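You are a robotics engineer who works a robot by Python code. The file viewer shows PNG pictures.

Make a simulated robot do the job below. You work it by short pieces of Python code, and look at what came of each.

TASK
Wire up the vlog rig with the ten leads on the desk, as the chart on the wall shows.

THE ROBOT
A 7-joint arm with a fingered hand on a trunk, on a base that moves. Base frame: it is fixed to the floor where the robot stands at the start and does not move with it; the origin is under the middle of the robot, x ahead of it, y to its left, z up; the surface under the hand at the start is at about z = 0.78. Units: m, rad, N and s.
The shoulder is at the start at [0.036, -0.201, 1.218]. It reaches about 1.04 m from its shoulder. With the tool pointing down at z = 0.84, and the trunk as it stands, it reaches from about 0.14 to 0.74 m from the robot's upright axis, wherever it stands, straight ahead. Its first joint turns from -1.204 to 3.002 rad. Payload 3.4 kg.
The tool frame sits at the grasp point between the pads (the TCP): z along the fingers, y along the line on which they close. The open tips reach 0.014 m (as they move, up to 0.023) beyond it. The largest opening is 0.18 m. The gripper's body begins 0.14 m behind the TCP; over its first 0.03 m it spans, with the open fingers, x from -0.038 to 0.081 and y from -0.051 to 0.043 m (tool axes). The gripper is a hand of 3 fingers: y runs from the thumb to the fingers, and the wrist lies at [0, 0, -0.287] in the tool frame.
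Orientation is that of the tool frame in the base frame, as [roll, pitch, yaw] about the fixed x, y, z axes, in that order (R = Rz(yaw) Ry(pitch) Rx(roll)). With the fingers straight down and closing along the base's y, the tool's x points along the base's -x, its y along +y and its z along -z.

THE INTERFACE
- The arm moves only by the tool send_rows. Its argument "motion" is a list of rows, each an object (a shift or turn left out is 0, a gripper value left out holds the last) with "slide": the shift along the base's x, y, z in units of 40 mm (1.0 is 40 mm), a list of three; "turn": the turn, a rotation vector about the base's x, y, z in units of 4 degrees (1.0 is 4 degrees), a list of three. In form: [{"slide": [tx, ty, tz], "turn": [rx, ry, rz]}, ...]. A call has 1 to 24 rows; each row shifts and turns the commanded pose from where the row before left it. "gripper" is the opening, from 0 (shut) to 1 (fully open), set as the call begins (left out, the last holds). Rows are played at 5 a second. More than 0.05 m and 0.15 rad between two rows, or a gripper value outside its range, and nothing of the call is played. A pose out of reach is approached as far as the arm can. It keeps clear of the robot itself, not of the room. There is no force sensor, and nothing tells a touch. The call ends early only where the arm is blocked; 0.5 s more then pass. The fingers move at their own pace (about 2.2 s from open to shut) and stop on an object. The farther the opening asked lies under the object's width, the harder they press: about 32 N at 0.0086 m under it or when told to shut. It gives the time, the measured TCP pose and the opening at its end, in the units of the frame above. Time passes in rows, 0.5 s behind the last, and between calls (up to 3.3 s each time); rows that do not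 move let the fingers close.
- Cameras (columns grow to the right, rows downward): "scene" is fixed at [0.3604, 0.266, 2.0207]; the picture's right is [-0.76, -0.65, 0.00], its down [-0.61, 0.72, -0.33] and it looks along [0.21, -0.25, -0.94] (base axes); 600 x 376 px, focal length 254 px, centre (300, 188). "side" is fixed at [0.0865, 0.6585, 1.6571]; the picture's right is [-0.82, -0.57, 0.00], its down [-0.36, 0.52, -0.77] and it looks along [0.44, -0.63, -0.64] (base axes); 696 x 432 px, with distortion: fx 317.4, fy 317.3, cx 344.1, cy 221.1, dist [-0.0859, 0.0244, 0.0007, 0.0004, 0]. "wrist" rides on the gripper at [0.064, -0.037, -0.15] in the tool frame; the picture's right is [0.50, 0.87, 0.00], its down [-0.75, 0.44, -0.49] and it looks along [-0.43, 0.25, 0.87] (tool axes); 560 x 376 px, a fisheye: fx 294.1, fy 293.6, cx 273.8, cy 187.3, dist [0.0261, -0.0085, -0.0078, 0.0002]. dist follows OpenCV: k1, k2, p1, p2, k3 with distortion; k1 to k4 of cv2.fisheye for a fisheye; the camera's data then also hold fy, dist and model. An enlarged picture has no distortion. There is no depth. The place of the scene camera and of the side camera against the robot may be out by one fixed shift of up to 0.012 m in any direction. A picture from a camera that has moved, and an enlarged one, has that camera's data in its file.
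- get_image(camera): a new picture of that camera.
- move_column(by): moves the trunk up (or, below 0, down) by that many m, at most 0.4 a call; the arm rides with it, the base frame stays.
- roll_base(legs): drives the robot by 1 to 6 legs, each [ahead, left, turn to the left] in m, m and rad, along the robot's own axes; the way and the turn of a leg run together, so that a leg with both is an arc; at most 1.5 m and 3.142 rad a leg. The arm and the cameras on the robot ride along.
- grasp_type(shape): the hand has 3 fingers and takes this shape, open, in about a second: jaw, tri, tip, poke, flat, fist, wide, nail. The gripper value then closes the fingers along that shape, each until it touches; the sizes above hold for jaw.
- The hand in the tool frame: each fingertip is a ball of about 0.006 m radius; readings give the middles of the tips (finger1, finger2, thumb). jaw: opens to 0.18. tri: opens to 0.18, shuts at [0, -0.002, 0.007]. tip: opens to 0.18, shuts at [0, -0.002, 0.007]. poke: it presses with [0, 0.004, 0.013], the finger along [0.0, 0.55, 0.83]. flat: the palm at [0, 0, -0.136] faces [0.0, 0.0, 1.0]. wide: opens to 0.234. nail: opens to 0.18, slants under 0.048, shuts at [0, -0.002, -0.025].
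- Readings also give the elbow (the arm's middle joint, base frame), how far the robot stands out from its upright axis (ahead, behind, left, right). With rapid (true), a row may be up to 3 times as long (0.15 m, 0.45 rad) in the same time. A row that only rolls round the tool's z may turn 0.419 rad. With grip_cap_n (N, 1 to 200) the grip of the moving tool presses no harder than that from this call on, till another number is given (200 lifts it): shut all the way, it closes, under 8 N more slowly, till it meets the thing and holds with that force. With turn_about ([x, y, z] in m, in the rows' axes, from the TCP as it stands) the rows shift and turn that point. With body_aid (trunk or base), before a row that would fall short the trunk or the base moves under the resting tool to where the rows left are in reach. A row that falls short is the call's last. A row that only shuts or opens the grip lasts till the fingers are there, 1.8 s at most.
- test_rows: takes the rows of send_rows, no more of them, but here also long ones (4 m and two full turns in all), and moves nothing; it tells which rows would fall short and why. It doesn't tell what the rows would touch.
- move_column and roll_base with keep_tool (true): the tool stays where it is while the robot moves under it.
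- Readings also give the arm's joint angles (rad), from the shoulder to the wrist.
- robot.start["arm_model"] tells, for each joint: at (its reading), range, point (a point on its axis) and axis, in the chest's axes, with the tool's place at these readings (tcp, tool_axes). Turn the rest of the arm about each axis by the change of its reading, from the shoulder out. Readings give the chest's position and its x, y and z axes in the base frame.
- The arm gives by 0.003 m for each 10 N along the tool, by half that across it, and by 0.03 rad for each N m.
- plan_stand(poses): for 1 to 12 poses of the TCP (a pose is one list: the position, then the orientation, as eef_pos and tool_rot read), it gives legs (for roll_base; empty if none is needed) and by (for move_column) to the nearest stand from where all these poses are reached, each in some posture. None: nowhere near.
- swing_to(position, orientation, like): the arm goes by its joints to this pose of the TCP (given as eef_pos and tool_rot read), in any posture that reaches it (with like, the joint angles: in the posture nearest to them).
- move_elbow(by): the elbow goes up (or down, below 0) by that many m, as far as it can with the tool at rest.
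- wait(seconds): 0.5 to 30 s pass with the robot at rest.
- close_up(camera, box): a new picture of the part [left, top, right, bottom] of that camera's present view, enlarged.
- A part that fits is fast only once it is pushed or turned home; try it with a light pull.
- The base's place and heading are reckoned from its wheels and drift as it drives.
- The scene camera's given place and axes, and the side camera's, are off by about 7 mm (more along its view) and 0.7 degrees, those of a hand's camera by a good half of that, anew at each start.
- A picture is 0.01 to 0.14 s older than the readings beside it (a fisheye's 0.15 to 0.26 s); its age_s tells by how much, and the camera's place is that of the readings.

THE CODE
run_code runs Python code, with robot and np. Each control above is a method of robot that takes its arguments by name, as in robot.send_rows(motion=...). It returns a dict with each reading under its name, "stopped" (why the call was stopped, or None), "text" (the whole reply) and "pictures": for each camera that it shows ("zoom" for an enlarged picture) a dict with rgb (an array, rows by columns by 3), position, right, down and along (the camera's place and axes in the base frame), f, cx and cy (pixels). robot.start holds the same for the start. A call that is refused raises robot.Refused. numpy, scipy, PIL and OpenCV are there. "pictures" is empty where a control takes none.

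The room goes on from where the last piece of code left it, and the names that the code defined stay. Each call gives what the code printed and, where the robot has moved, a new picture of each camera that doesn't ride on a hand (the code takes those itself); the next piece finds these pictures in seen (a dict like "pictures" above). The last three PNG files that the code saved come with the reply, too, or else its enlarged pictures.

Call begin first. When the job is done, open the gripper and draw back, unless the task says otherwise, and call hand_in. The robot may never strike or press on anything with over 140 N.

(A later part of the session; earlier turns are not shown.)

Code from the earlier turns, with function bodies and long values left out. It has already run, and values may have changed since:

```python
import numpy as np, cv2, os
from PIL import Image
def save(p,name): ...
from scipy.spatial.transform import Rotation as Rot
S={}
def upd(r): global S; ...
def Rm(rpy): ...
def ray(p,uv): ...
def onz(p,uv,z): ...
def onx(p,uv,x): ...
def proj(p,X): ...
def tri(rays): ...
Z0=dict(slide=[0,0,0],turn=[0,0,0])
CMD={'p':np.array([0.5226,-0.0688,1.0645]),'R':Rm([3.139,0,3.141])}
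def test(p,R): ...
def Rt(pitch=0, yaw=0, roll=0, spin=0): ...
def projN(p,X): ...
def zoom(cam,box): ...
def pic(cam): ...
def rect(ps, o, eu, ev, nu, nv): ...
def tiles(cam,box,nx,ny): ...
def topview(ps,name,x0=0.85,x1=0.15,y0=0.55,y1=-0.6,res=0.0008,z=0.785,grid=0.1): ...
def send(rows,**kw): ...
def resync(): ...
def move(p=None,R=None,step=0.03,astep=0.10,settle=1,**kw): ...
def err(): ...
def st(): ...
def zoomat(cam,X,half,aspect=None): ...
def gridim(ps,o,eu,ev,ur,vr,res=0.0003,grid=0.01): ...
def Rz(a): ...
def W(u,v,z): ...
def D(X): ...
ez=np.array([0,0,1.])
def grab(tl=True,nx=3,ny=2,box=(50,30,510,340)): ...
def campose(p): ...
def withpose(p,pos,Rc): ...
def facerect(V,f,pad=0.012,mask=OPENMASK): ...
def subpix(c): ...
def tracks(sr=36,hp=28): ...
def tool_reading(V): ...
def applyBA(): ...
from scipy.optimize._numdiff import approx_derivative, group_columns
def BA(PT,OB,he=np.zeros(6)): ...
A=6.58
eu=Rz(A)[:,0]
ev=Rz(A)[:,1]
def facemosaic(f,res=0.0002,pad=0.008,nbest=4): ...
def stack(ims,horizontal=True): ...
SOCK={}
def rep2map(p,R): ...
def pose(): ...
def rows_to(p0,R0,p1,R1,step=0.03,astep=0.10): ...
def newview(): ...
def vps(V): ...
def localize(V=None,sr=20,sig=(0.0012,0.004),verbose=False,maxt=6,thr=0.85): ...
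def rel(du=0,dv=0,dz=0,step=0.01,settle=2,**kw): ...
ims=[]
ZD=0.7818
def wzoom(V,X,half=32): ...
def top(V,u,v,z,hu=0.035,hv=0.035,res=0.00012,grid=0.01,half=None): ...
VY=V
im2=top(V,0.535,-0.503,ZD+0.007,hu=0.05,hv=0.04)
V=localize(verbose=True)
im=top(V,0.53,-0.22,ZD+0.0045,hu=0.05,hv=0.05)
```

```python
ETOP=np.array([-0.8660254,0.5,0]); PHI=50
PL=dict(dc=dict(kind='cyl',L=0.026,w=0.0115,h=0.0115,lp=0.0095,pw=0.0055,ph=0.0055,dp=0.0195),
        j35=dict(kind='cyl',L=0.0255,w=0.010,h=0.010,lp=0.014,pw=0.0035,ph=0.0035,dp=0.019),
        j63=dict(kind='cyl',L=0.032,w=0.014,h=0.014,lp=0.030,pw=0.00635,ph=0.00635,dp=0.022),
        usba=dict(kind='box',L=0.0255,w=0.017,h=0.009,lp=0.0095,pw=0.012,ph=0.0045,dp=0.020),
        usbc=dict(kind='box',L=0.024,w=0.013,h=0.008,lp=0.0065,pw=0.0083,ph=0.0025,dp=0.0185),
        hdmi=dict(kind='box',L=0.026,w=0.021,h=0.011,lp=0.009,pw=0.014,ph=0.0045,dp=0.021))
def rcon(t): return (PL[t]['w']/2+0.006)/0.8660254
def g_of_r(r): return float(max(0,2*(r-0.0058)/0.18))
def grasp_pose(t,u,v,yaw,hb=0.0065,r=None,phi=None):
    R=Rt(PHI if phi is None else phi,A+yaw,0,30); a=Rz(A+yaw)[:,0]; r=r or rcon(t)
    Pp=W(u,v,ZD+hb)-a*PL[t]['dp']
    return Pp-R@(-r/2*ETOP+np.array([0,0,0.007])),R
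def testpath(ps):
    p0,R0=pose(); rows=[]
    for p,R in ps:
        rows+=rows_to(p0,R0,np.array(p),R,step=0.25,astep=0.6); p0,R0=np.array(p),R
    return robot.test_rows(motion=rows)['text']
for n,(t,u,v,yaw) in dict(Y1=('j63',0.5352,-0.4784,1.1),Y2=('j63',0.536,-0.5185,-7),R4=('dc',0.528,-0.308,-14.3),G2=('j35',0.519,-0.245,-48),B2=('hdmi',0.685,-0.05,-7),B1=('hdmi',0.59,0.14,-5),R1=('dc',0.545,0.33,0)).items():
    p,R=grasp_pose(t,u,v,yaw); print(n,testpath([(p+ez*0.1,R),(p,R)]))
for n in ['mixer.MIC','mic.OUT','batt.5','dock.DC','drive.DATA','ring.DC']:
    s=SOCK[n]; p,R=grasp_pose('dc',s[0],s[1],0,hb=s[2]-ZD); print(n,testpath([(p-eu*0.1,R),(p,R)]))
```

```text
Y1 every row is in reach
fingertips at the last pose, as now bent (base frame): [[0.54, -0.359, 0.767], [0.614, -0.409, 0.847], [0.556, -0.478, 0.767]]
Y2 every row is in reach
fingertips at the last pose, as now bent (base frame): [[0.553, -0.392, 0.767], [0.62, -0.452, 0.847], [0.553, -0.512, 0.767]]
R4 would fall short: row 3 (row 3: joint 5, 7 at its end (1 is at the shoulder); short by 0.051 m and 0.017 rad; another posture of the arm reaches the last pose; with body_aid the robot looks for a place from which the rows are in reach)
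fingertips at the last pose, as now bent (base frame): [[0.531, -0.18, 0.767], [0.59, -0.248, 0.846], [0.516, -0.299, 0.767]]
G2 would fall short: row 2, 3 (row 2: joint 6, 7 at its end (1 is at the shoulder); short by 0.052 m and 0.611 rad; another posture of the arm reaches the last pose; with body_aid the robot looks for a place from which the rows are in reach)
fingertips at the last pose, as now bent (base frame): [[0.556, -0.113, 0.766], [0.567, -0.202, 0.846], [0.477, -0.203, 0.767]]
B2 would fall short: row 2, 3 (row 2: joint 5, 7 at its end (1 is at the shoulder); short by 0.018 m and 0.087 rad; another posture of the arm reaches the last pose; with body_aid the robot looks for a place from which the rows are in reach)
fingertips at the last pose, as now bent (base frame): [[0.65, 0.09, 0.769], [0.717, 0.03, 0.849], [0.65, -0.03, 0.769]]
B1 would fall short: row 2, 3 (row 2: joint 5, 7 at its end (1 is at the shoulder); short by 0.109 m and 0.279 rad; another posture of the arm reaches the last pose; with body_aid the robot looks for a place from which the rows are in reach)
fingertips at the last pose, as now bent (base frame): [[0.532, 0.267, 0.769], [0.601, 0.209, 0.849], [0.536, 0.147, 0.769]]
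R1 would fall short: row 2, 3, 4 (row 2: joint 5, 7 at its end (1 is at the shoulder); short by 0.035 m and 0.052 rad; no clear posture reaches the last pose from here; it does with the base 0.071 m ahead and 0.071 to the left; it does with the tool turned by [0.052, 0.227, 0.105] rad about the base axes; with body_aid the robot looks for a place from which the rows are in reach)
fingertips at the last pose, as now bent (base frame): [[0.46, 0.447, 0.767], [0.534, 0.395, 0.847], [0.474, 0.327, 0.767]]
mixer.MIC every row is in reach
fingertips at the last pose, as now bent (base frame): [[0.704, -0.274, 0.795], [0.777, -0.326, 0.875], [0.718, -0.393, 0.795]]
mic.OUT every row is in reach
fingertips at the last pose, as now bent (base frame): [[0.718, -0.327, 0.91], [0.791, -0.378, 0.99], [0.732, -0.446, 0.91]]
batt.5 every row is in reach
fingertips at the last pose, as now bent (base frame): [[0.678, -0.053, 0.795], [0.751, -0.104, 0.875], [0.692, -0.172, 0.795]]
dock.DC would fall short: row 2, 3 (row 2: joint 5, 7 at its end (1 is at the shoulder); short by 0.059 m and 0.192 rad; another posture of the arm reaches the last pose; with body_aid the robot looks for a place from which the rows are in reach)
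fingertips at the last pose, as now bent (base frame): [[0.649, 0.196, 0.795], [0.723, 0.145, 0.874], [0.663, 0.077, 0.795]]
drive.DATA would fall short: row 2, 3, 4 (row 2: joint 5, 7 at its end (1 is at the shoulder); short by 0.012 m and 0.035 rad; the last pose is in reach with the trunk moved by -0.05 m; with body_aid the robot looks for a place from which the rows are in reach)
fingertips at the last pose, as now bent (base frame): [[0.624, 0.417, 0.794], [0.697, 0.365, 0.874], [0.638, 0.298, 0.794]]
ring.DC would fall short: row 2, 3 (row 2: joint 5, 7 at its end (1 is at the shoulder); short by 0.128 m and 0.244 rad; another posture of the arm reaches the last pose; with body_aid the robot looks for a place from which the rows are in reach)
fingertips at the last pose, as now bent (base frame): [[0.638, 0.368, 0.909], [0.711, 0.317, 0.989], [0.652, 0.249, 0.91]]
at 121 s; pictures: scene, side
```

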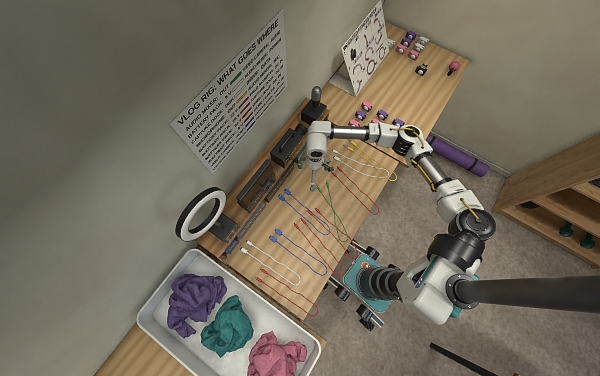

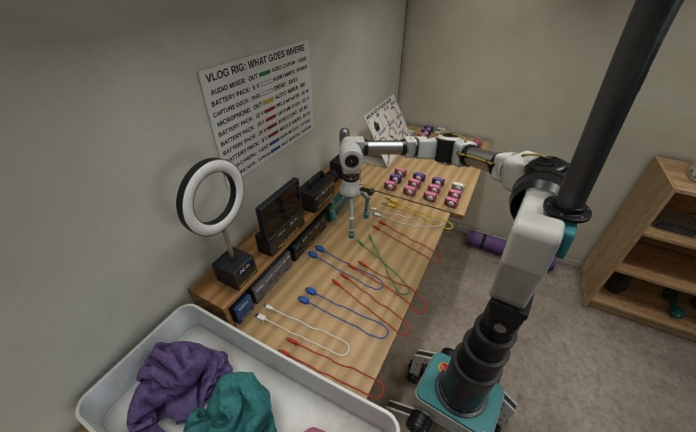

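```python
AM=robot.start['arm_model']; Q0=np.array(AM['at']); QR=np.array(AM['range']); AP=np.array(AM['point']); AX=np.array(AM['axis']); AX/=np.linalg.norm(AX,axis=1)[:,None]
TA=Rot.from_matrix(np.array(AM['tool_axes']).T).as_matrix()
def chest(): return rep2map(np.array(S['chest position']),Rot.from_matrix(np.array(S['chest axes']).T).as_matrix())
def fk(q,ch=None,full=False):
    c,C=ch or chest(); R=np.eye(3); t=np.zeros(3); pts=[];axs=[]
    for i in range(7):
        pts.append(c+C@(R@AP[i]+t)); axs.append(C@R@AX[i])
        Ri=Rot.from_rotvec(AX[i]*(q[i]-Q0[i])).as_matrix(); t=t+R@(AP[i]-Ri@AP[i]); R=R@Ri
    p=c+C@(R@np.array(AM['tcp'])+t); Rw=C@R@TA
    return (p,Rw,np.array(pts),np.array(axs)) if full else (p,Rw)
def ik(p,R,q,ch=None,qpref=None,n=60):
    q=np.array(q,float); mid=QR.mean(1); hr=(QR[:,1]-QR[:,0])/2
    for it in range(n):
        pp,RR,pts,axs=fk(q,ch,True); e=np.concatenate([p-pp,Rot.from_matrix(R@RR.T).as_rotvec()*0.3])
        J=np.vstack([np.cross(axs,pp-pts).T,axs.T*0.3]); Ji=J.T@np.linalg.inv(J@J.T+1e-4*np.eye(6))
        dq=Ji@e
        if qpref is not None and it<n-10: dq+=(np.eye(7)-Ji@J)@(np.array(qpref)-q)*0.3
        dq*=min(1,0.3/np.abs(dq).max()); q=np.clip(q+dq,QR[:,0],QR[:,1])
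    pp,RR,pts,axs=fk(q,ch,True)
    return q,np.linalg.norm(p-pp)+0.3*np.linalg.norm(Rot.from_matrix(R@RR.T).as_rotvec()),pts
p,R=fk(S['joint angles']); print(p,pose()[0],Rot.from_matrix(R@pose()[1].T).as_rotvec(),S['chest position'])
qf=[1.3,0.6,-1.3,1.8,0.7,-1.4,-0.3]
T_=dict(Y1=('j63',0.5352,-0.4784,1.1,0.0065),R4=('dc',0.528,-0.308,-14.3,0.0065),G2=('j35',0.519,-0.245,-48,0.0065),R3=('dc',0.52,-0.09,-8,0.0065),B2=('hdmi',0.685,-0.05,-7,0.0065),B1=('hdmi',0.59,0.14,-5,0.0065),R1=('dc',0.545,0.33,0,0.0065))
for n in ['mixer.MIC','mic.OUT','batt.5','dock.DC','drive.DATA','ring.DC']: T_[n]=('dc',SOCK[n][0],SOCK[n][1],0,SOCK[n][2]-ZD)
for n,a in T_.items():
    p,R=grasp_pose(*a); q,e,pts=ik(p,R,qf,qpref=qf); print(n,q.round(2),round(e,4),'elbow',pts[3].round(2),'wrist',pts[5].round(2))
```

```text
[ 0.6124 -0.1453  0.8546] [ 0.6137 -0.1494  0.8507] [-0.0023 -0.0039  0.0024] [0.0202, -0.0041, 1.219]
Y1 [ 0.73  1.51 -1.48  1.93 -0.32 -0.34  0.72] 0.0 elbow [ 0.07 -0.58  1.18] wrist [ 0.35 -0.45  0.98]
R4 [ 0.62  1.08 -1.41  2.26 -0.18 -1.26  0.61] 0.0 elbow [ 0.15 -0.53  1.05] wrist [ 0.32 -0.21  0.98]
G2 [ 0.65  0.51 -1.37  2.04 -0.13 -2.01  0.84] 0.0178 elbow [ 0.24 -0.36  0.93] wrist [ 0.36 -0.02  0.98]
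R3 [ 0.67  0.56 -1.56  2.19 -0.25 -1.64  0.51] 0.0 elbow [ 0.23 -0.38  0.94] wrist [ 0.29 -0.02  0.98]
B2 [ 0.87  0.35 -1.45  1.76 -0.02 -1.4   0.42] 0.0 elbow [ 0.31 -0.3   0.97] wrist [0.45 0.03 0.98]
B1 [ 0.86 -0.02 -1.65  1.65 -0.07 -1.66  0.58] 0.0 elbow [ 0.31 -0.16  0.95] wrist [0.33 0.2  0.98]
R1 [ 0.87 -0.4  -1.8   1.21  0.04 -1.58  0.66] 0.0707 elbow [ 0.28 -0.02  0.98] wrist [0.29 0.34 0.96]
mixer.MIC [ 0.78  1.06 -1.16  1.78  0.39 -0.68 -0.04] 0.0 elbow [ 0.19 -0.52  1.07] wrist [ 0.51 -0.36  1.01]
mic.OUT [ 1.05  1.2  -1.21  1.85  0.74 -0.74 -0.25] 0.0 elbow [ 0.18 -0.55  1.14] wrist [ 0.52 -0.41  1.13]
batt.5 [ 0.83  0.7  -1.28  1.89  0.13 -1.11  0.18] 0.0 elbow [ 0.26 -0.43  1.  ] wrist [ 0.48 -0.14  1.01]
dock.DC [ 0.95  0.16 -1.49  1.63  0.05 -1.38  0.37] 0.0 elbow [ 0.34 -0.23  0.98] wrist [0.45 0.11 1.01]
drive.DATA [ 1.07 -0.4  -1.69  0.97  0.2  -1.29  0.52] 0.0259 elbow [ 0.32 -0.02  1.04] wrist [0.44 0.32 1.  ]
ring.DC [ 1.2  -0.27 -1.52  1.32  0.27 -1.51  0.41] 0.0 elbow [ 0.37 -0.07  1.07] wrist [0.44 0.28 1.13]
at 121 s; pictures: none, as the robot has not moved
```

```python
qn=[1.3,0.9,-1.3,1.9,-2.3,1.1,2.4]
T_['W2A']=('usba',0.5615,-0.39,0,0.0065); T_['Y2']=('j63',0.536,-0.5185,-7,0.0065)
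for n,a in T_.items():
    p,R=grasp_pose(*a); q,e,pts=ik(p,R,qn,qpref=qn); print(n,q.round(2),round(e,4),'elbow',pts[3].round(2),'wrist',pts[5].round(2))
z=zoom('side',[380,330,560,432]); z2=zoom('scene',[300,200,460,340]); Image.fromarray(stack([z['rgb'],z2['rgb']])).save('a.png')
z=zoomat('scene',W(0.33,-0.46,ZD),30); z2=zoomat('side',W(0.33,-0.46,ZD),30); Image.fromarray(stack([z['rgb'],z2['rgb']])).save('b.png')
```

```text
Y1 [ 1.    1.5  -1.46  1.88 -2.5   0.33  2.98] 0.0 elbow [ 0.08 -0.58  1.19] wrist [ 0.35 -0.45  0.98]
R4 [ 0.13  0.88 -0.42  2.27 -2.86  1.26  3.  ] 0.0704 elbow [ 0.09 -0.49  0.97] wrist [ 0.32 -0.21  0.99]
G2 [ 0.42  0.53 -0.78  2.31 -2.86  1.99  3.  ] 0.4 elbow [ 0.18 -0.38  0.91] wrist [ 0.29 -0.06  1.03]
R3 [ 0.46  0.55 -0.95  2.33 -2.86  1.62  3.  ] 0.2371 elbow [ 0.19 -0.38  0.91] wrist [ 0.26 -0.04  1.02]
B2 [ 0.78  0.34 -1.01  1.78 -2.86  1.4   3.  ] 0.1385 elbow [ 0.3  -0.3   0.95] wrist [0.43 0.03 1.  ]
B1 [ 0.8   0.03 -1.26  1.8  -2.86  1.65  3.  ] 0.2715 elbow [ 0.31 -0.18  0.94] wrist [0.3  0.17 1.02]
R1 [ 0.88 -0.39 -1.44  1.37 -2.86  1.58  3.  ] 0.2892 elbow [ 0.29 -0.03  0.99] wrist [0.24 0.33 1.01]
mixer.MIC [ 1.04  1.1  -1.23  1.56 -2.29  0.58  2.7 ] 0.0 elbow [ 0.21 -0.53  1.12] wrist [ 0.51 -0.36  1.01]
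mic.OUT [ 1.19  1.2  -1.19  1.53 -1.95  0.69  2.4 ] 0.0 elbow [ 0.19 -0.55  1.16] wrist [ 0.52 -0.41  1.13]
batt.5 [ 0.9   0.72 -1.04  1.79 -2.74  1.09  3.  ] 0.0016 elbow [ 0.28 -0.43  1.03] wrist [ 0.48 -0.14  1.01]
dock.DC [ 0.92  0.16 -1.11  1.61 -2.86  1.38  3.  ] 0.1078 elbow [ 0.34 -0.23  0.98] wrist [0.44 0.11 1.02]
drive.DATA [ 1.09 -0.4  -1.29  0.97 -2.86  1.28  3.  ] 0.1555 elbow [ 0.34 -0.02  1.05] wrist [0.42 0.33 1.02]
ring.DC [ 1.17 -0.27 -1.14  1.25 -2.86  1.51  3.  ] 0.1 elbow [ 0.37 -0.07  1.07] wrist [0.43 0.28 1.13]
W2A [ 0.65  1.33 -1.01  2.01 -2.65  0.65  3.  ] 0.0241 elbow [ 0.12 -0.57  1.13] wrist [ 0.36 -0.35  0.98]
Y2 [ 0.86  1.5  -1.29  1.88 -2.61  0.43  3.  ] 0.0476 elbow [ 0.08 -0.58  1.19] wrist [ 0.35 -0.45  0.98]
at 121 s; pictures: a.png, b.png
```

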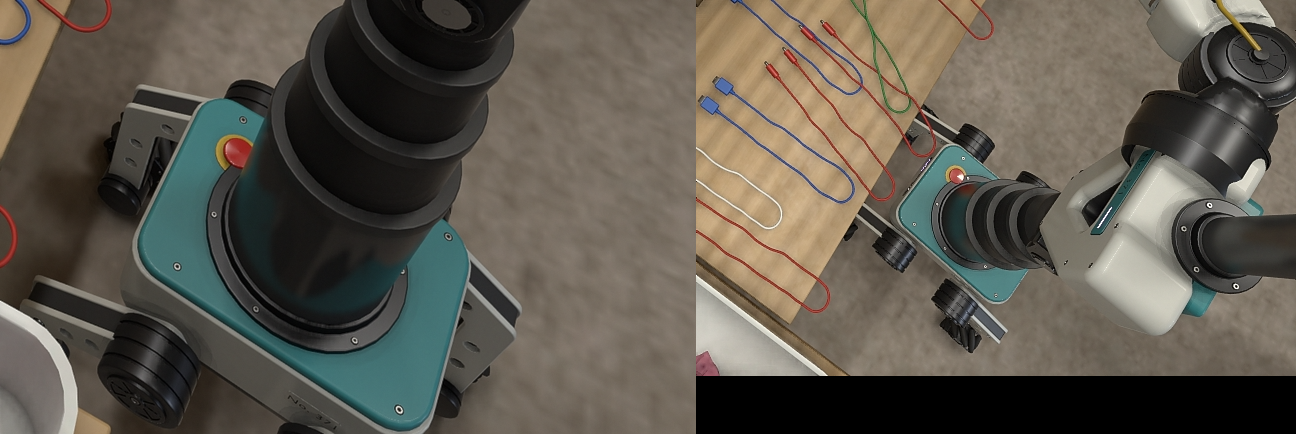

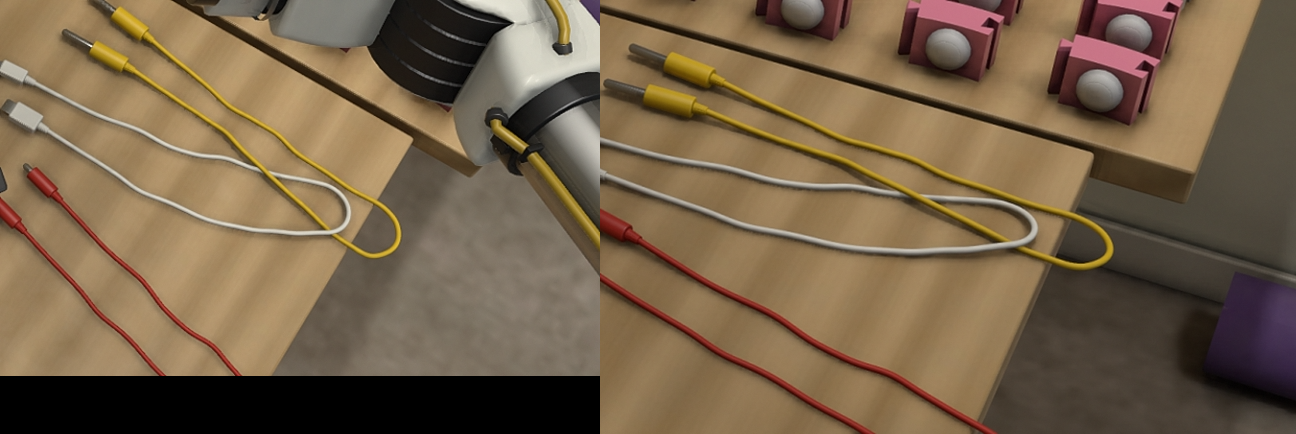

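```python
Pf=np.array([0.52,-0.36,1.05]); Rf=Rt(55,A+10,0,20)
qa,e,_=ik(Pf,Rf,qn,qpref=qn); qb,e2,_=ik(Pf,Rf,qf,qpref=qf); print(qa,e,qb,e2)
for s in np.linspace(0,1,7):
    p,R,pts,_=fk(qa+(qb-qa)*s,full=True); print(p.round(2),pts[5].round(2),pts[3].round(2))
send([Z0],gripper=0.2)
print(testpath([(W(0.52,-0.30,0.98),Rt(15,A,0,20)),(Pf,Rf)]))
```

```text
[ 1.4297  1.8207 -1.4046  2.1707 -1.6411  0.5701  2.0386] 2.915714267539453e-16 [ 1.3523  1.857  -1.4992  2.5115  0.8559 -0.5581 -0.4664] 5.69010543747414e-16
[ 0.52 -0.36  1.05] [ 0.29 -0.43  1.21] [-0.03 -0.58  1.24]
[ 0.51 -0.28  1.11] [ 0.29 -0.41  1.23] [-0.03 -0.58  1.24]
[ 0.52 -0.25  1.18] [ 0.28 -0.41  1.25] [-0.03 -0.58  1.24]
[ 0.53 -0.27  1.22] [ 0.29 -0.41  1.26] [-0.03 -0.58  1.24]
[ 0.55 -0.32  1.21] [ 0.29 -0.42  1.25] [-0.03 -0.58  1.24]
[ 0.56 -0.35  1.15] [ 0.29 -0.43  1.24] [-0.04 -0.58  1.24]
[ 0.52 -0.36  1.05] [ 0.29 -0.43  1.21] [-0.04 -0.58  1.24]
every row is in reach
fingertips at the last pose, as now bent (base frame): [[0.512, -0.343, 1.033], [0.538, -0.35, 1.065], [0.528, -0.381, 1.039]]
at 123 s; pictures: scene, side
```

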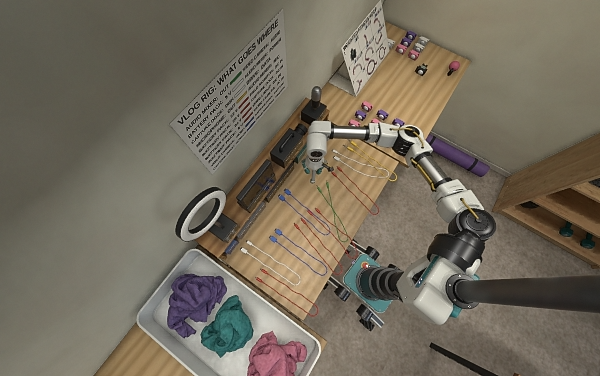

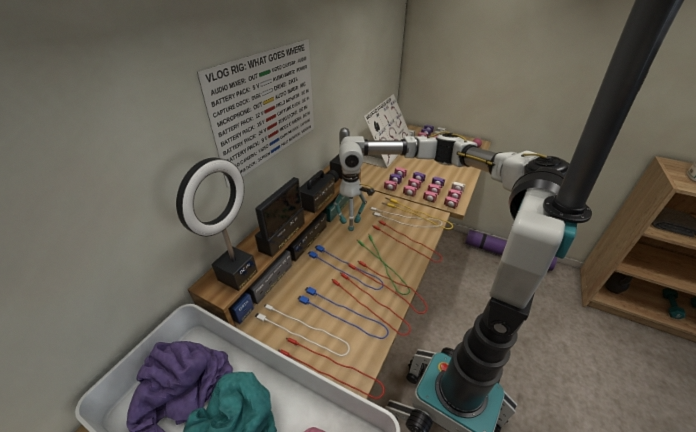

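```python
Pf=np.array([0.585,-0.36,1.05]); Rf=Rt(55,A+8,0,20)
qb,e2,_=ik(Pf,Rf,qf,qpref=qf); print(qb,e2)
move(W(0.53,-0.30,0.98),Rt(15,A,0,20)); move(Pf,Rf); st()
r=upd(robot.swing_to(position=list(map(float,Pf)),orientation=list(map(float,Rot.from_matrix(Rf).as_euler('xyz'))),like=list(map(float,qb)))); print(r['text'])
st()
```

```text
[ 1.2917  1.6707 -1.4029  2.3701  0.8227 -0.6321 -0.3948] 4.569304273482372e-16
t 127.3 p [0.5816, -0.3585, 1.0508] w 0.0364 q [1.246, 1.641, -1.161, 2.066, -1.782, 0.651, 2.218] elb [0.0416, -0.5857, 1.2307] err [-3.4  1.5  0.8] [-0.09 -0.06 -0.23]
t: 131.3
eef_pos: [0.5852, -0.3597, 1.0477]
tool_rot: [2.686, 0.872, 2.831]
width: 0.0364
shape: jaw
fingertips: [[0.0207, 0.0114, 0.006], [-0.0207, 0.0119, 0.0072], [0.0, -0.0246, 0.0073]]
joint angles: [1.175, 1.672, -1.267, 2.386, 0.834, -0.648, -0.384]
elbow: [0.0322, -0.5875, 1.2279]
trunk travel left (down, up): [-0.325, 0.217]
robot x, y, heading: [0.007, -0.0, -0.001]
stands out: [0.613, 0.257, 0.239, 0.668]
chest position: [0.0194, -0.0076, 1.2142]
chest axes: [[0.9984, 0.0003, -0.0563], [0.0, 1.0, 0.0059], [0.0563, -0.0058, 0.9984]]
t 131.3 p [0.5852, -0.3597, 1.0477] w 0.0364 q [1.175, 1.672, -1.267, 2.386, 0.834, -0.648, -0.384] elb [0.0322, -0.5875, 1.2279] err [ 0.2  0.3 -2.3] [0.16 0.34 0.08]
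at 131 s; pictures: scene, side
```

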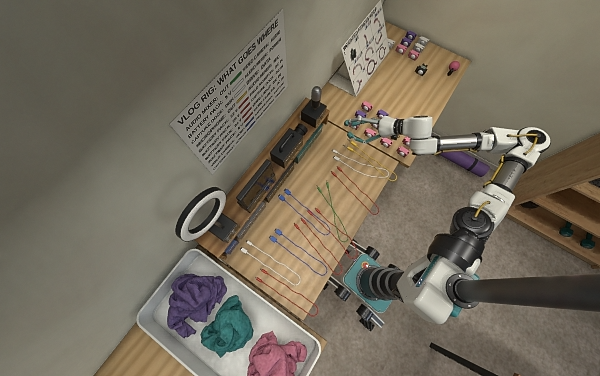

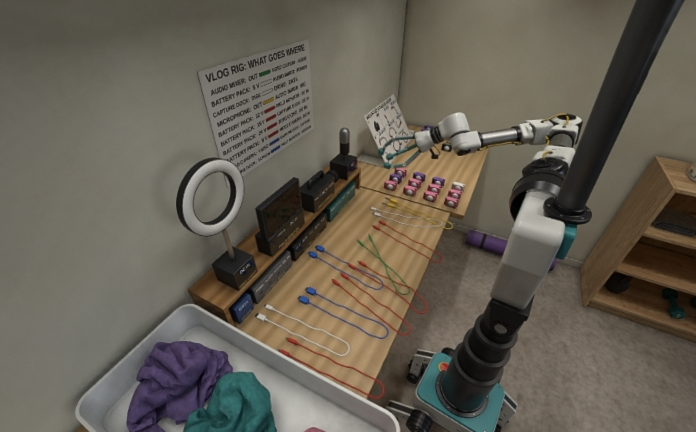

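```python
def fix(V=None,**kw):
    V=localize(V,**kw)
    if V['n']>=6: CMD['p'],CMD['R']=V['tp'].copy(),V['tR'].copy()
    else: print('WEAK localisation',V['n'])
    return V
def perr(V,p,R): return (D(V['tp']-p)*1000).round(2),(D(Rot.from_matrix(V['tR']@R.T).as_rotvec())*180/np.pi).round(2)
def servo(p,R,tol=0.0004,n=3,step=0.02,maxt=4,**kw):
    for i in range(n):
        r=move(p,R,step=step,settle=3,**kw); V=fix(maxt=maxt); e=perr(V,p,R); print(' servo',e[0],e[1],V['n'])
        if r['stopped'] or V['n']<6 or (np.abs(e[0]).max()<tol*1000 and np.abs(e[1]).max()<0.4): break
    return V
def up(im): return np.ascontiguousarray(im[::-1,::-1])
resync()
t='j63'; ro=rcon(t)+0.003
send([Z0],gripper=g_of_r(ro))
pg,Rg=grasp_pose(t,0.5352,-0.4784,1.1,r=ro)
move(pg+ez*0.10,Rg); st()
V=servo(pg+ez*0.022,Rg); st()
z=wzoom(V,W(0.525,-0.4784,ZD+0.007),60)
Image.fromarray(stack([up(V['w']['rgb']),up(z['rgb'])])).save('a.png')
save(zoomat('side',V['tp']-Rg[:,2]*0.06,40),'b.png')
```

```text
t 135.2 p [0.5645, -0.415, 0.9025] w 0.024 q [1.031, 1.651, -1.553, 2.225, 0.258, -0.492, 0.22] elb [0.036, -0.5826, 1.2158] err [-0.61  1.8   2.8 ] [-0.11 -0.11 -0.31]
 servo [ 0.59 -0.42  4.1 ] [-0.07 -0.13 -0.35] 39
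 servo [ 1.03 -0.09 -0.06] [-0.02 -0.04  0.14] 38
 servo [-0.74  0.47 -0.23] [-0.01 -0.04  0.15] 39
t 138.6 p [0.565, -0.4159, 0.8205] w 0.024 q [0.949, 1.552, -1.663, 2.025, -0.183, -0.377, 0.595] elb [0.0641, -0.5841, 1.1867] err [ 0.68  0.52 -0.97] [-0.01 -0.07  0.08]
at 139 s; pictures: scene, side, a.png, b.png
```

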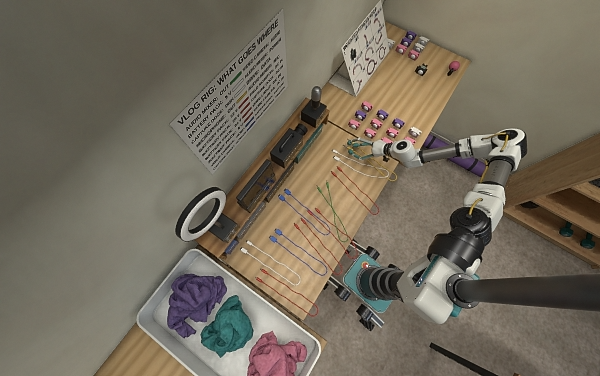

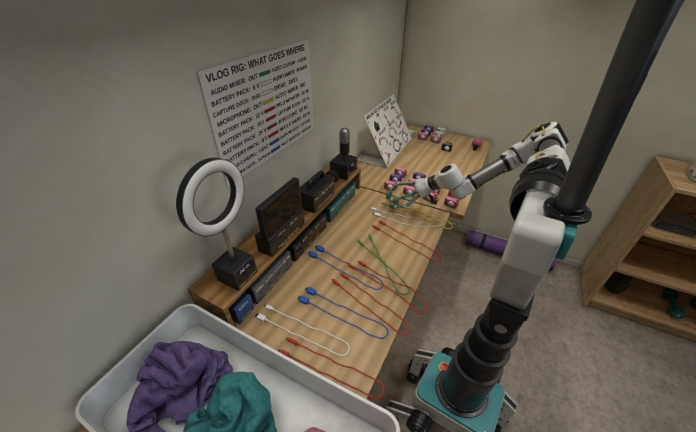

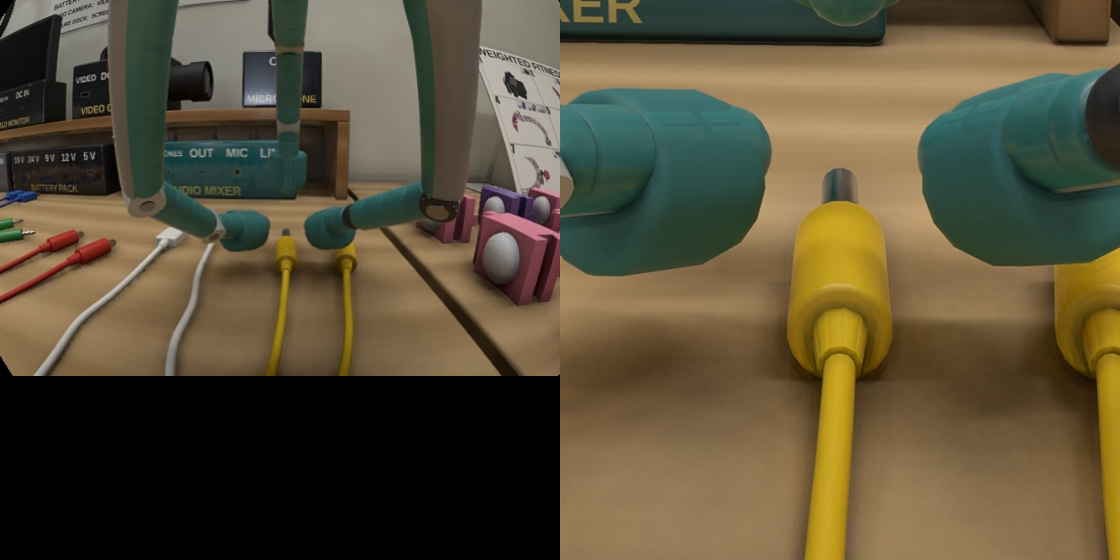

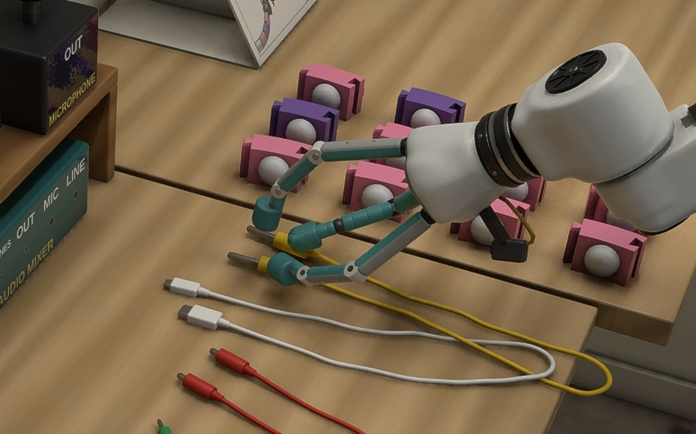

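```python
from scipy.ndimage import map_coordinates, gaussian_filter
def ring(x,r,n=48):
    a=np.linspace(0,2*np.pi,n,endpoint=False); return np.stack([np.full(n,x),r*np.cos(a),r*np.sin(a)],1)
def rbox(x0,x1,w,h,rr):
    th=np.linspace(0,np.pi/2,5); s=np.array([[np.cos(a)*np.cos(b),np.cos(a)*np.sin(b),np.sin(a)] for a in th for b in th]); out=[]
    for sx,cx in((-1,x0+rr),(1,x1-rr)):
        for sy in(-1,1):
            for sz in(-1,1): out.append(np.array([cx,sy*(w/2-rr),sz*(h/2-rr)])+rr*s*np.array([sx,sy,sz]))
    return np.vstack(out)
def prims(t):
    m=PL[t]; L=m['L']; rr=m.get('rr',0.0007 if m['kind']=='cyl' else 0.0016); ch=0.0007; cl=0.0018
    if m['kind']=='cyl':
        r=m['w']/2; th=np.linspace(0,np.pi/2,4)
        body=np.vstack([ring(-L+rr-rr*np.sin(a),r-rr+rr*np.cos(a)) for a in th]+[ring(-rr+rr*np.sin(a),r-rr+rr*np.cos(a)) for a in th])
        pin=np.vstack([ring(0,m['pw']/2),ring(m['lp']-cl,m['pw']/2),ring(m['lp'],m['pw']/2-ch)])
    else:
        body=rbox(-L,0,m['w'],m['h'],rr)
        pin=np.array([[x,sy*(m['pw']/2-c),sz*(m['ph']/2-c)] for x,c in((0,0),(m['lp']-cl,0),(m['lp'],ch)) for sy in(-1,1) for sz in(-1,1)])
    rel_=np.vstack([ring(-L,m.get('r0',0.0035)),ring(-L-0.009,0.0026)])
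    return dict(pin=pin,body=body,rel=rel_)
def outline(p,O,R,t,sp=3.0):
    out={}
    for n,Pm in prims(t).items():
        uv=projN(p,O+Pm@R.T); hi=cv2.convexHull(uv.astype(np.float32),returnPoints=False)[:,0]
        H=uv[hi]; H3=Pm[hi]; c=H.mean(0); seg=np.linalg.norm(np.roll(H,-1,0)-H,axis=1); cs=np.concatenate([[0],np.cumsum(seg)])
        s=np.arange(0,cs[-1],sp); k=np.clip(np.searchsorted(cs,s,side='right')-1,0,len(H)-1); f=((s-cs[k])/np.maximum(seg[k],1e-9))[:,None]; k2=(k+1)%len(H)
        d=H[k2]-H[k]; d/=np.maximum(np.linalg.norm(d,axis=1,keepdims=True),1e-9); nrm=np.stack([d[:,1],-d[:,0]],1)
        q=H[k]*(1-f)+H[k2]*f; nrm*=np.sign(((q-c)*nrm).sum(1))[:,None]
        out[n]=dict(H=H,q=q,X=H3[k]*(1-f)+H3[k2]*f,n=nrm)
    return out
def inside(H,q,m=0): 
    Hc=H.astype(np.float32).reshape(-1,1,2); return np.array([cv2.pointPolygonTest(Hc,(float(a),float(b)),True)>-m for a,b in q])
def colmask(rgb,col):
    h=cv2.cvtColor(cv2.GaussianBlur(np.ascontiguousarray(rgb),(0,0),1.0),cv2.COLOR_RGB2HSV).astype(int); H,Sa,Va=h[...,0]*2,h[...,1],h[...,2]
    return dict(yellow=(H>38)&(H<62)&(Sa>165),red=((H<14)|(H>345))&(Sa>95),green=(H>95)&(H<152)&(Sa>55),blue=(H>205)&(H<245)&(Sa>90),white=(Sa<48)&(Va>70),teal=(H>=152)&(H<200)&(Sa>50))[col]
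def fitplug(ps,O,R,t,col,sig=(0.003,0.003,0.003,0.05,0.08,0.08),rng=(14,8,5,3,3),use=('body','pin','rel'),tealok=False,verbose=True):
    # sig: map-frame position (u,v,z) and plug-frame rotation priors
    if isinstance(ps,dict): ps=[ps]
    O0,R0=O.copy(),R.copy(); x=np.zeros(6); sg=np.array(sig,float)
    if PL[t]['kind']=='cyl': sg[3]=1e-4
    ims=[gaussian_filter(p['rgb'].astype(float),(0.8,0.8,0)) for p in ps]; cms=[colmask(p['rgb'],col).astype(float) for p in ps]; tls=[colmask(p['rgb'],'teal').astype(float) for p in ps]
    cur=lambda x:(O0+Rz(A)@x[:3],R0@Rot.from_rotvec(x[3:]).as_matrix())
    for rg in rng:
        O,R=cur(x); obs=[]
        for p,im,cm,tl in zip(ps,ims,cms,tls):
            ol=outline(p,O,R,t); Xs=[];Qs=[];Ns=[];Ws=[]
            for n in use:
                o=ol[n]; q=o['q']; keep=np.ones(len(q),bool)
                if n=='pin': keep&=~inside(ol['body']['H'],q,3)
                if n=='body': keep&=~inside(ol['rel']['H'],q,3)
                if n=='rel':
                    if rg>5: continue
                    keep&=(o['X'][:,0]<-PL[t]['L']-0.0008)&(o['X'][:,0]>-PL[t]['L']-0.0085)
                if n=='pin' and rg>8: continue
                s=np.arange(-rg-4,rg+4.01,0.5); pts=q[:,None,:]+s[None,:,None]*o['n'][:,None,:]; co=[pts[...,1],pts[...,0]]
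                prof=np.stack([map_coordinates(im[...,c],co,order=1,mode='nearest') for c in range(3)],-1)
                cp=map_coordinates(cm,co,order=1,mode='nearest'); tp=map_coordinates(tl,co,order=1,mode='nearest')
                g=np.linalg.norm(prof[:,2:]-prof[:,:-2],axis=2); g=np.pad(g,((0,0),(1,1)))
                sc=g.copy()
                if n=='body': sc*=np.clip(np.roll(cp,5,1),0.02,1)*np.clip(1-np.roll(cp,-5,1),0.1,1)
                sc*=np.exp(-0.5*(s/(rg*1.2))**2); sc[:,:8]=0; sc[:,-8:]=0
                j=sc.argmax(1); i=np.arange(len(q)); g0,g1,g2=g[i,j-1],g[i,j],g[i,np.minimum(j+1,len(s)-1)]
                off=s[j]+0.5*np.clip(0.5*(g0-g2)/np.minimum(g0-2*g1+g2,-1e-6),-1,1)
                keep&=(sc[i,j]>(3 if n=='body' else 2.0))&(q[:,0]>5)&(q[:,1]>5)&(q[:,0]<im.shape[1]-6)&(q[:,1]<im.shape[0]-6)
                if n=='body': keep&=cp[i,np.maximum(j-6,0)]>0.5
                keep&=tp[i,np.maximum(j-5,0)]<0.5
                if not tealok: keep&=tp[i,np.minimum(j+6,len(s)-1)]<0.5
                Xs.append(o['X'][keep]); Qs.append((q+off[:,None]*o['n'])[keep]); Ns.append(o['n'][keep]); Ws.append(np.full(keep.sum(),dict(body=1,pin=1,rel=0.5)[n]))
            obs.append([np.concatenate(a) for a in (Xs,Qs,Ns,Ws)])
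        def rf(x):
            O,R=cur(x); return np.concatenate([((projN(p,O+X@R.T)-Q)*N).sum(1) for p,(X,Q,N,_) in zip(ps,obs)]+[x/sg])
        w0=np.concatenate([o[3] for o in obs])
        for it in range(5):
            r=rf(x); J=approx_derivative(rf,x,method='2-point',abs_step=1e-7); c=max(0.8,rg/3)
            w=np.concatenate([w0*0.4/(1+(r[:-6]/c)**2)**2,np.ones(6)]); H=(J*w[:,None]).T@J; x=x-np.linalg.solve(H,(J*w[:,None]).T@r)
    O,R=cur(x); inl=np.abs(r[:-6])<1.2
    if verbose: print(' fit n',inl.sum(),'/',len(inl),'rms %.2f'%np.sqrt(np.mean(r[:-6][inl]**2)),'d',(x[:3]*1000).round(2),np.degrees(x[3:]).round(1),'sd',(np.sqrt(np.diag(np.linalg.inv(H)))*[1e3,1e3,1e3,57,57,57]).round(2))
    return O,R,obs
def overlay(p,O,R,t,obs=None,sock=None,k=1.6,gain=1.3):
    im=cv2.resize(np.clip(p['rgb']*gain,0,255).astype(np.uint8),None,fx=k,fy=k,interpolation=cv2.INTER_CUBIC); f=lambda q:((np.asarray(q)+0.5)*k-0.5)
    ol=outline(p,O,R,t,sp=5)
    for n,c in (('pin',(255,0,255)),('body',(0,255,255)),('rel',(0,255,255))):
        for q in f(ol[n]['q']): cv2.circle(im,(int(round(q[0])),int(round(q[1]))),0 if n!='pin' else 1,c,-1)
    if sock is not None:
        q=f(projN(p,W(*SOCK[sock]))[0]); cv2.drawMarker(im,(int(q[0]),int(q[1])),(0,255,0),cv2.MARKER_CROSS,14)
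    return up(im)
def pinfo(O,R):
    Rd=Rz(-A)@R; a=Rd[:,0]
    return 'O %s yaw %.1f pitch(up) %.1f roll %.1f'%((D(O)*1000).round(1),np.degrees(np.arctan2(a[1],a[0])),np.degrees(np.arcsin(a[2])),np.degrees(np.arcsin(Rd[2,1])))
O=W(0.5352,-0.4784,ZD+0.007); R=Rz(A+1.1)
z=wzoom(V,O-R[:,0]*0.016,36)
O1,R1,obs=fitplug(z,O,R,t,'yellow'); print(pinfo(O1,R1))
zt=wzoom(VY,O,60) if False else withpose(VY['T'][-1],VY['pos'],VY['Rc'])
O2,R2,obs=fitplug([z,zt],O,R,t,'yellow'); print(pinfo(O2,R2))
Image.fromarray(stack([overlay(z,O1,R1,t),overlay(zt,O2,R2,t)])).save('a.png')
```

```text
fit n 270 / 317 rms 0.45 d [ 0.53  0.29 -0.86] [0.  0.2 0.1] sd [0.27 0.02 0.11 0.01 0.09 0.04]
O [ 535.7 -478.1  787.9] yaw 1.2 pitch(up) -0.2 roll 0.0
 fit n 414 / 567 rms 0.55 d [ 0.11  0.28 -0.7 ] [0.  0.3 0.1] sd [0.07 0.01 0.04 0.01 0.06 0.04]
O [ 535.3 -478.1  788.1] yaw 1.2 pitch(up) -0.3 roll 0.0
at 139 s; pictures: a.png
```

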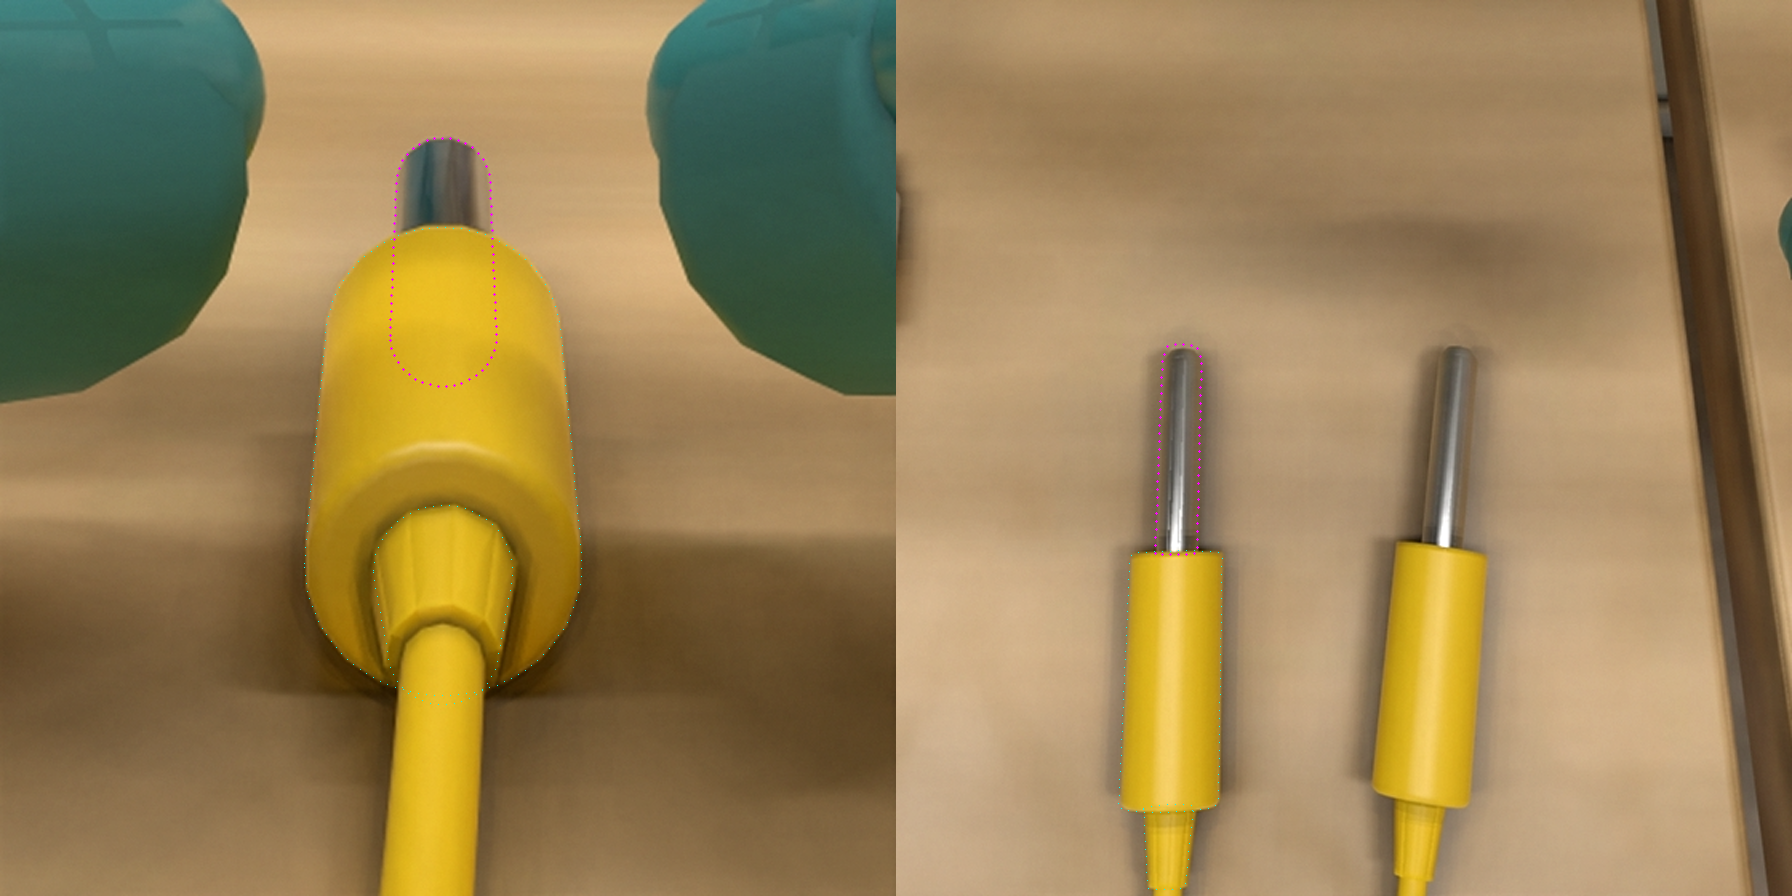

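```python
ZD=0.7812
def inhand(V,O,R): return V['tR'].T@(O-V['tp']),V['tR'].T@R
def fromhand(V,h): return V['tp']+V['tR']@h[0],V['tR']@h[1]
O,R=O2,R2; Od=D(O)
pg,Rg=grasp_pose(t,Od[0],Od[1],1.2,hb=0.0069,r=ro)
V=servo(pg+ez*0.003,Rg,n=2,step=0.01)
move(pg-ez*0.0007,Rg,settle=3); V=localize(maxt=4); print(perr(V,pg,Rg)); 
z0=wzoom(V,O-R[:,0]*0.016,40)
send([Z0],gripper=g_of_r(rcon(t)-0.0033),grip_cap_n=5); send([Z0]*3); print(S['width'],S['fingertips'])
V=localize(maxt=4); print(perr(V,pg,Rg)); z1=wzoom(V,O-R[:,0]*0.016,40)
O1,R1,obs=fitplug(z1,O,R,t,'yellow'); print(pinfo(O1,R1))
send([Z0]*4,grip_cap_n=20); print(S['width'],S['fingertips'])
V=localize(maxt=4); print(perr(V,pg,Rg)); z2=wzoom(V,O-R[:,0]*0.016,40)
O2,R2,obs=fitplug(z2,O1,R1,t,'yellow'); print(pinfo(O2,R2)); H=inhand(V,O2,R2)
Image.fromarray(stack([overlay(z0,O,R,t,k=1.1),overlay(z1,O1,R1,t,k=1.1),overlay(z2,O2,R2,t,k=1.1)])).save('a.png')
```

```text
servo [-0.43 -0.14 -1.16] [ 0.03 -0.09  0.05] 44
 servo [ 0.05 -0.14 -0.98] [ 0.   -0.08  0.11] 44
(array([ 0.53, -0.28,  0.76]), array([-0.04, -0.1 ,  0.07]))
0.0132 [[0.0114, 0.0064, 0.0072], [-0.0062, 0.0046, 0.0061], [-0.0007, -0.0122, 0.0074]]
(array([0.72, 0.06, 0.04]), array([ 0.01, -0.09,  0.08]))
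 fit n 50 / 117 rms 0.66 d [ 0.09 -0.99 -1.24] [ 0.   2.1 -1.9] sd [0.73 0.05 0.19 0.01 0.36 0.12]
O [ 535.4 -479.1  786.9] yaw -0.6 pitch(up) -2.5 roll -0.0
0.0132 [[0.0108, 0.0061, 0.0069], [-0.0048, 0.0024, 0.0052], [-0.0007, -0.0122, 0.0074]]
(array([0.7 , 0.01, 0.1 ]), array([ 0.  , -0.07,  0.09]))
 fit n 121 / 158 rms 0.48 d [ 2.66 -0.37  0.68] [ 0.  -1.1  0.4] sd [0.51 0.04 0.12 0.01 0.24 0.08]
O [ 538.1 -479.5  787.5] yaw -0.2 pitch(up) -1.4 roll -0.0
at 144 s; pictures: scene, side, a.png
```

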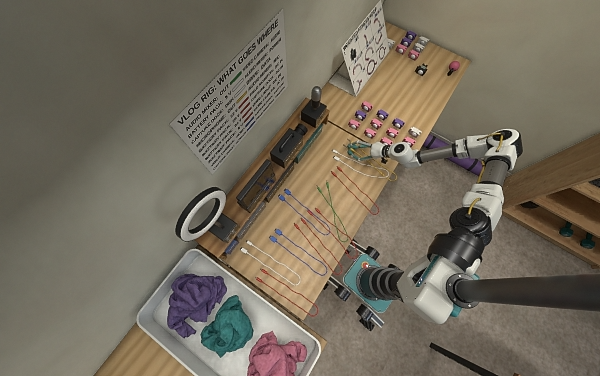

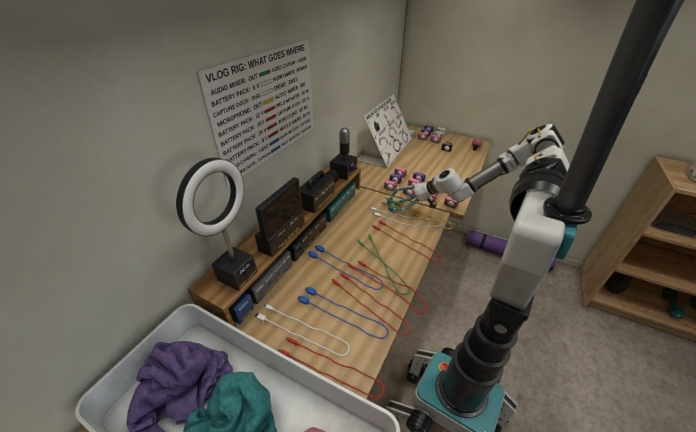

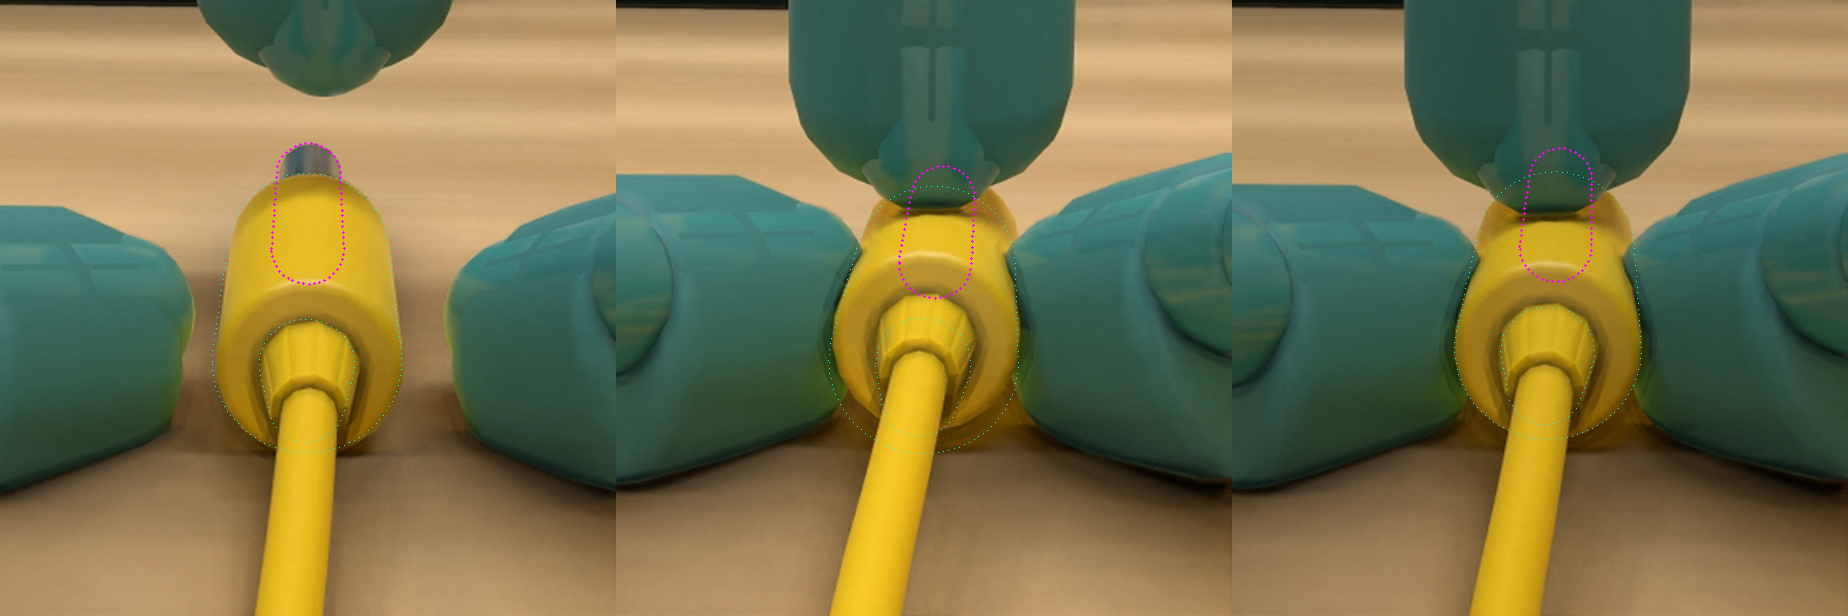

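```python
rel(dz=0.03,step=0.008,settle=3); print(S['width'],S['fingertips'])
V=fix(maxt=4); O,R=fromhand(V,H); z=wzoom(V,O-R[:,0]*0.016,40)
O1,R1,obs=fitplug(z,O,R,t,'yellow'); print(pinfo(O,R)); print(pinfo(O1,R1))
zs=zoomat('side',O-R[:,0]*0.01,36); zc=zoomat('scene',O-R[:,0]*0.01,31)
Image.fromarray(stack([overlay(z,O1,R1,t),cv2.resize(zs['rgb'][110:330,230:470],None,fx=3,fy=3,interpolation=cv2.INTER_CUBIC)])).save('a.png')
```

```text
0.0138 [[0.0108, 0.0071, 0.0069], [-0.0038, 0.0028, 0.0044], [-0.0007, -0.0122, 0.0074]]
 fit n 124 / 151 rms 0.45 d [ 0.06  0.26 -0.47] [-0.   1.9 -0.2] sd [0.46 0.04 0.13 0.01 0.16 0.09]
O [ 537.2 -479.4  818.2] yaw -0.2 pitch(up) -1.4 roll -0.0
O [ 537.3 -479.1  817.8] yaw -0.4 pitch(up) -3.3 roll -0.0
at 146 s; pictures: scene, side, a.png
```

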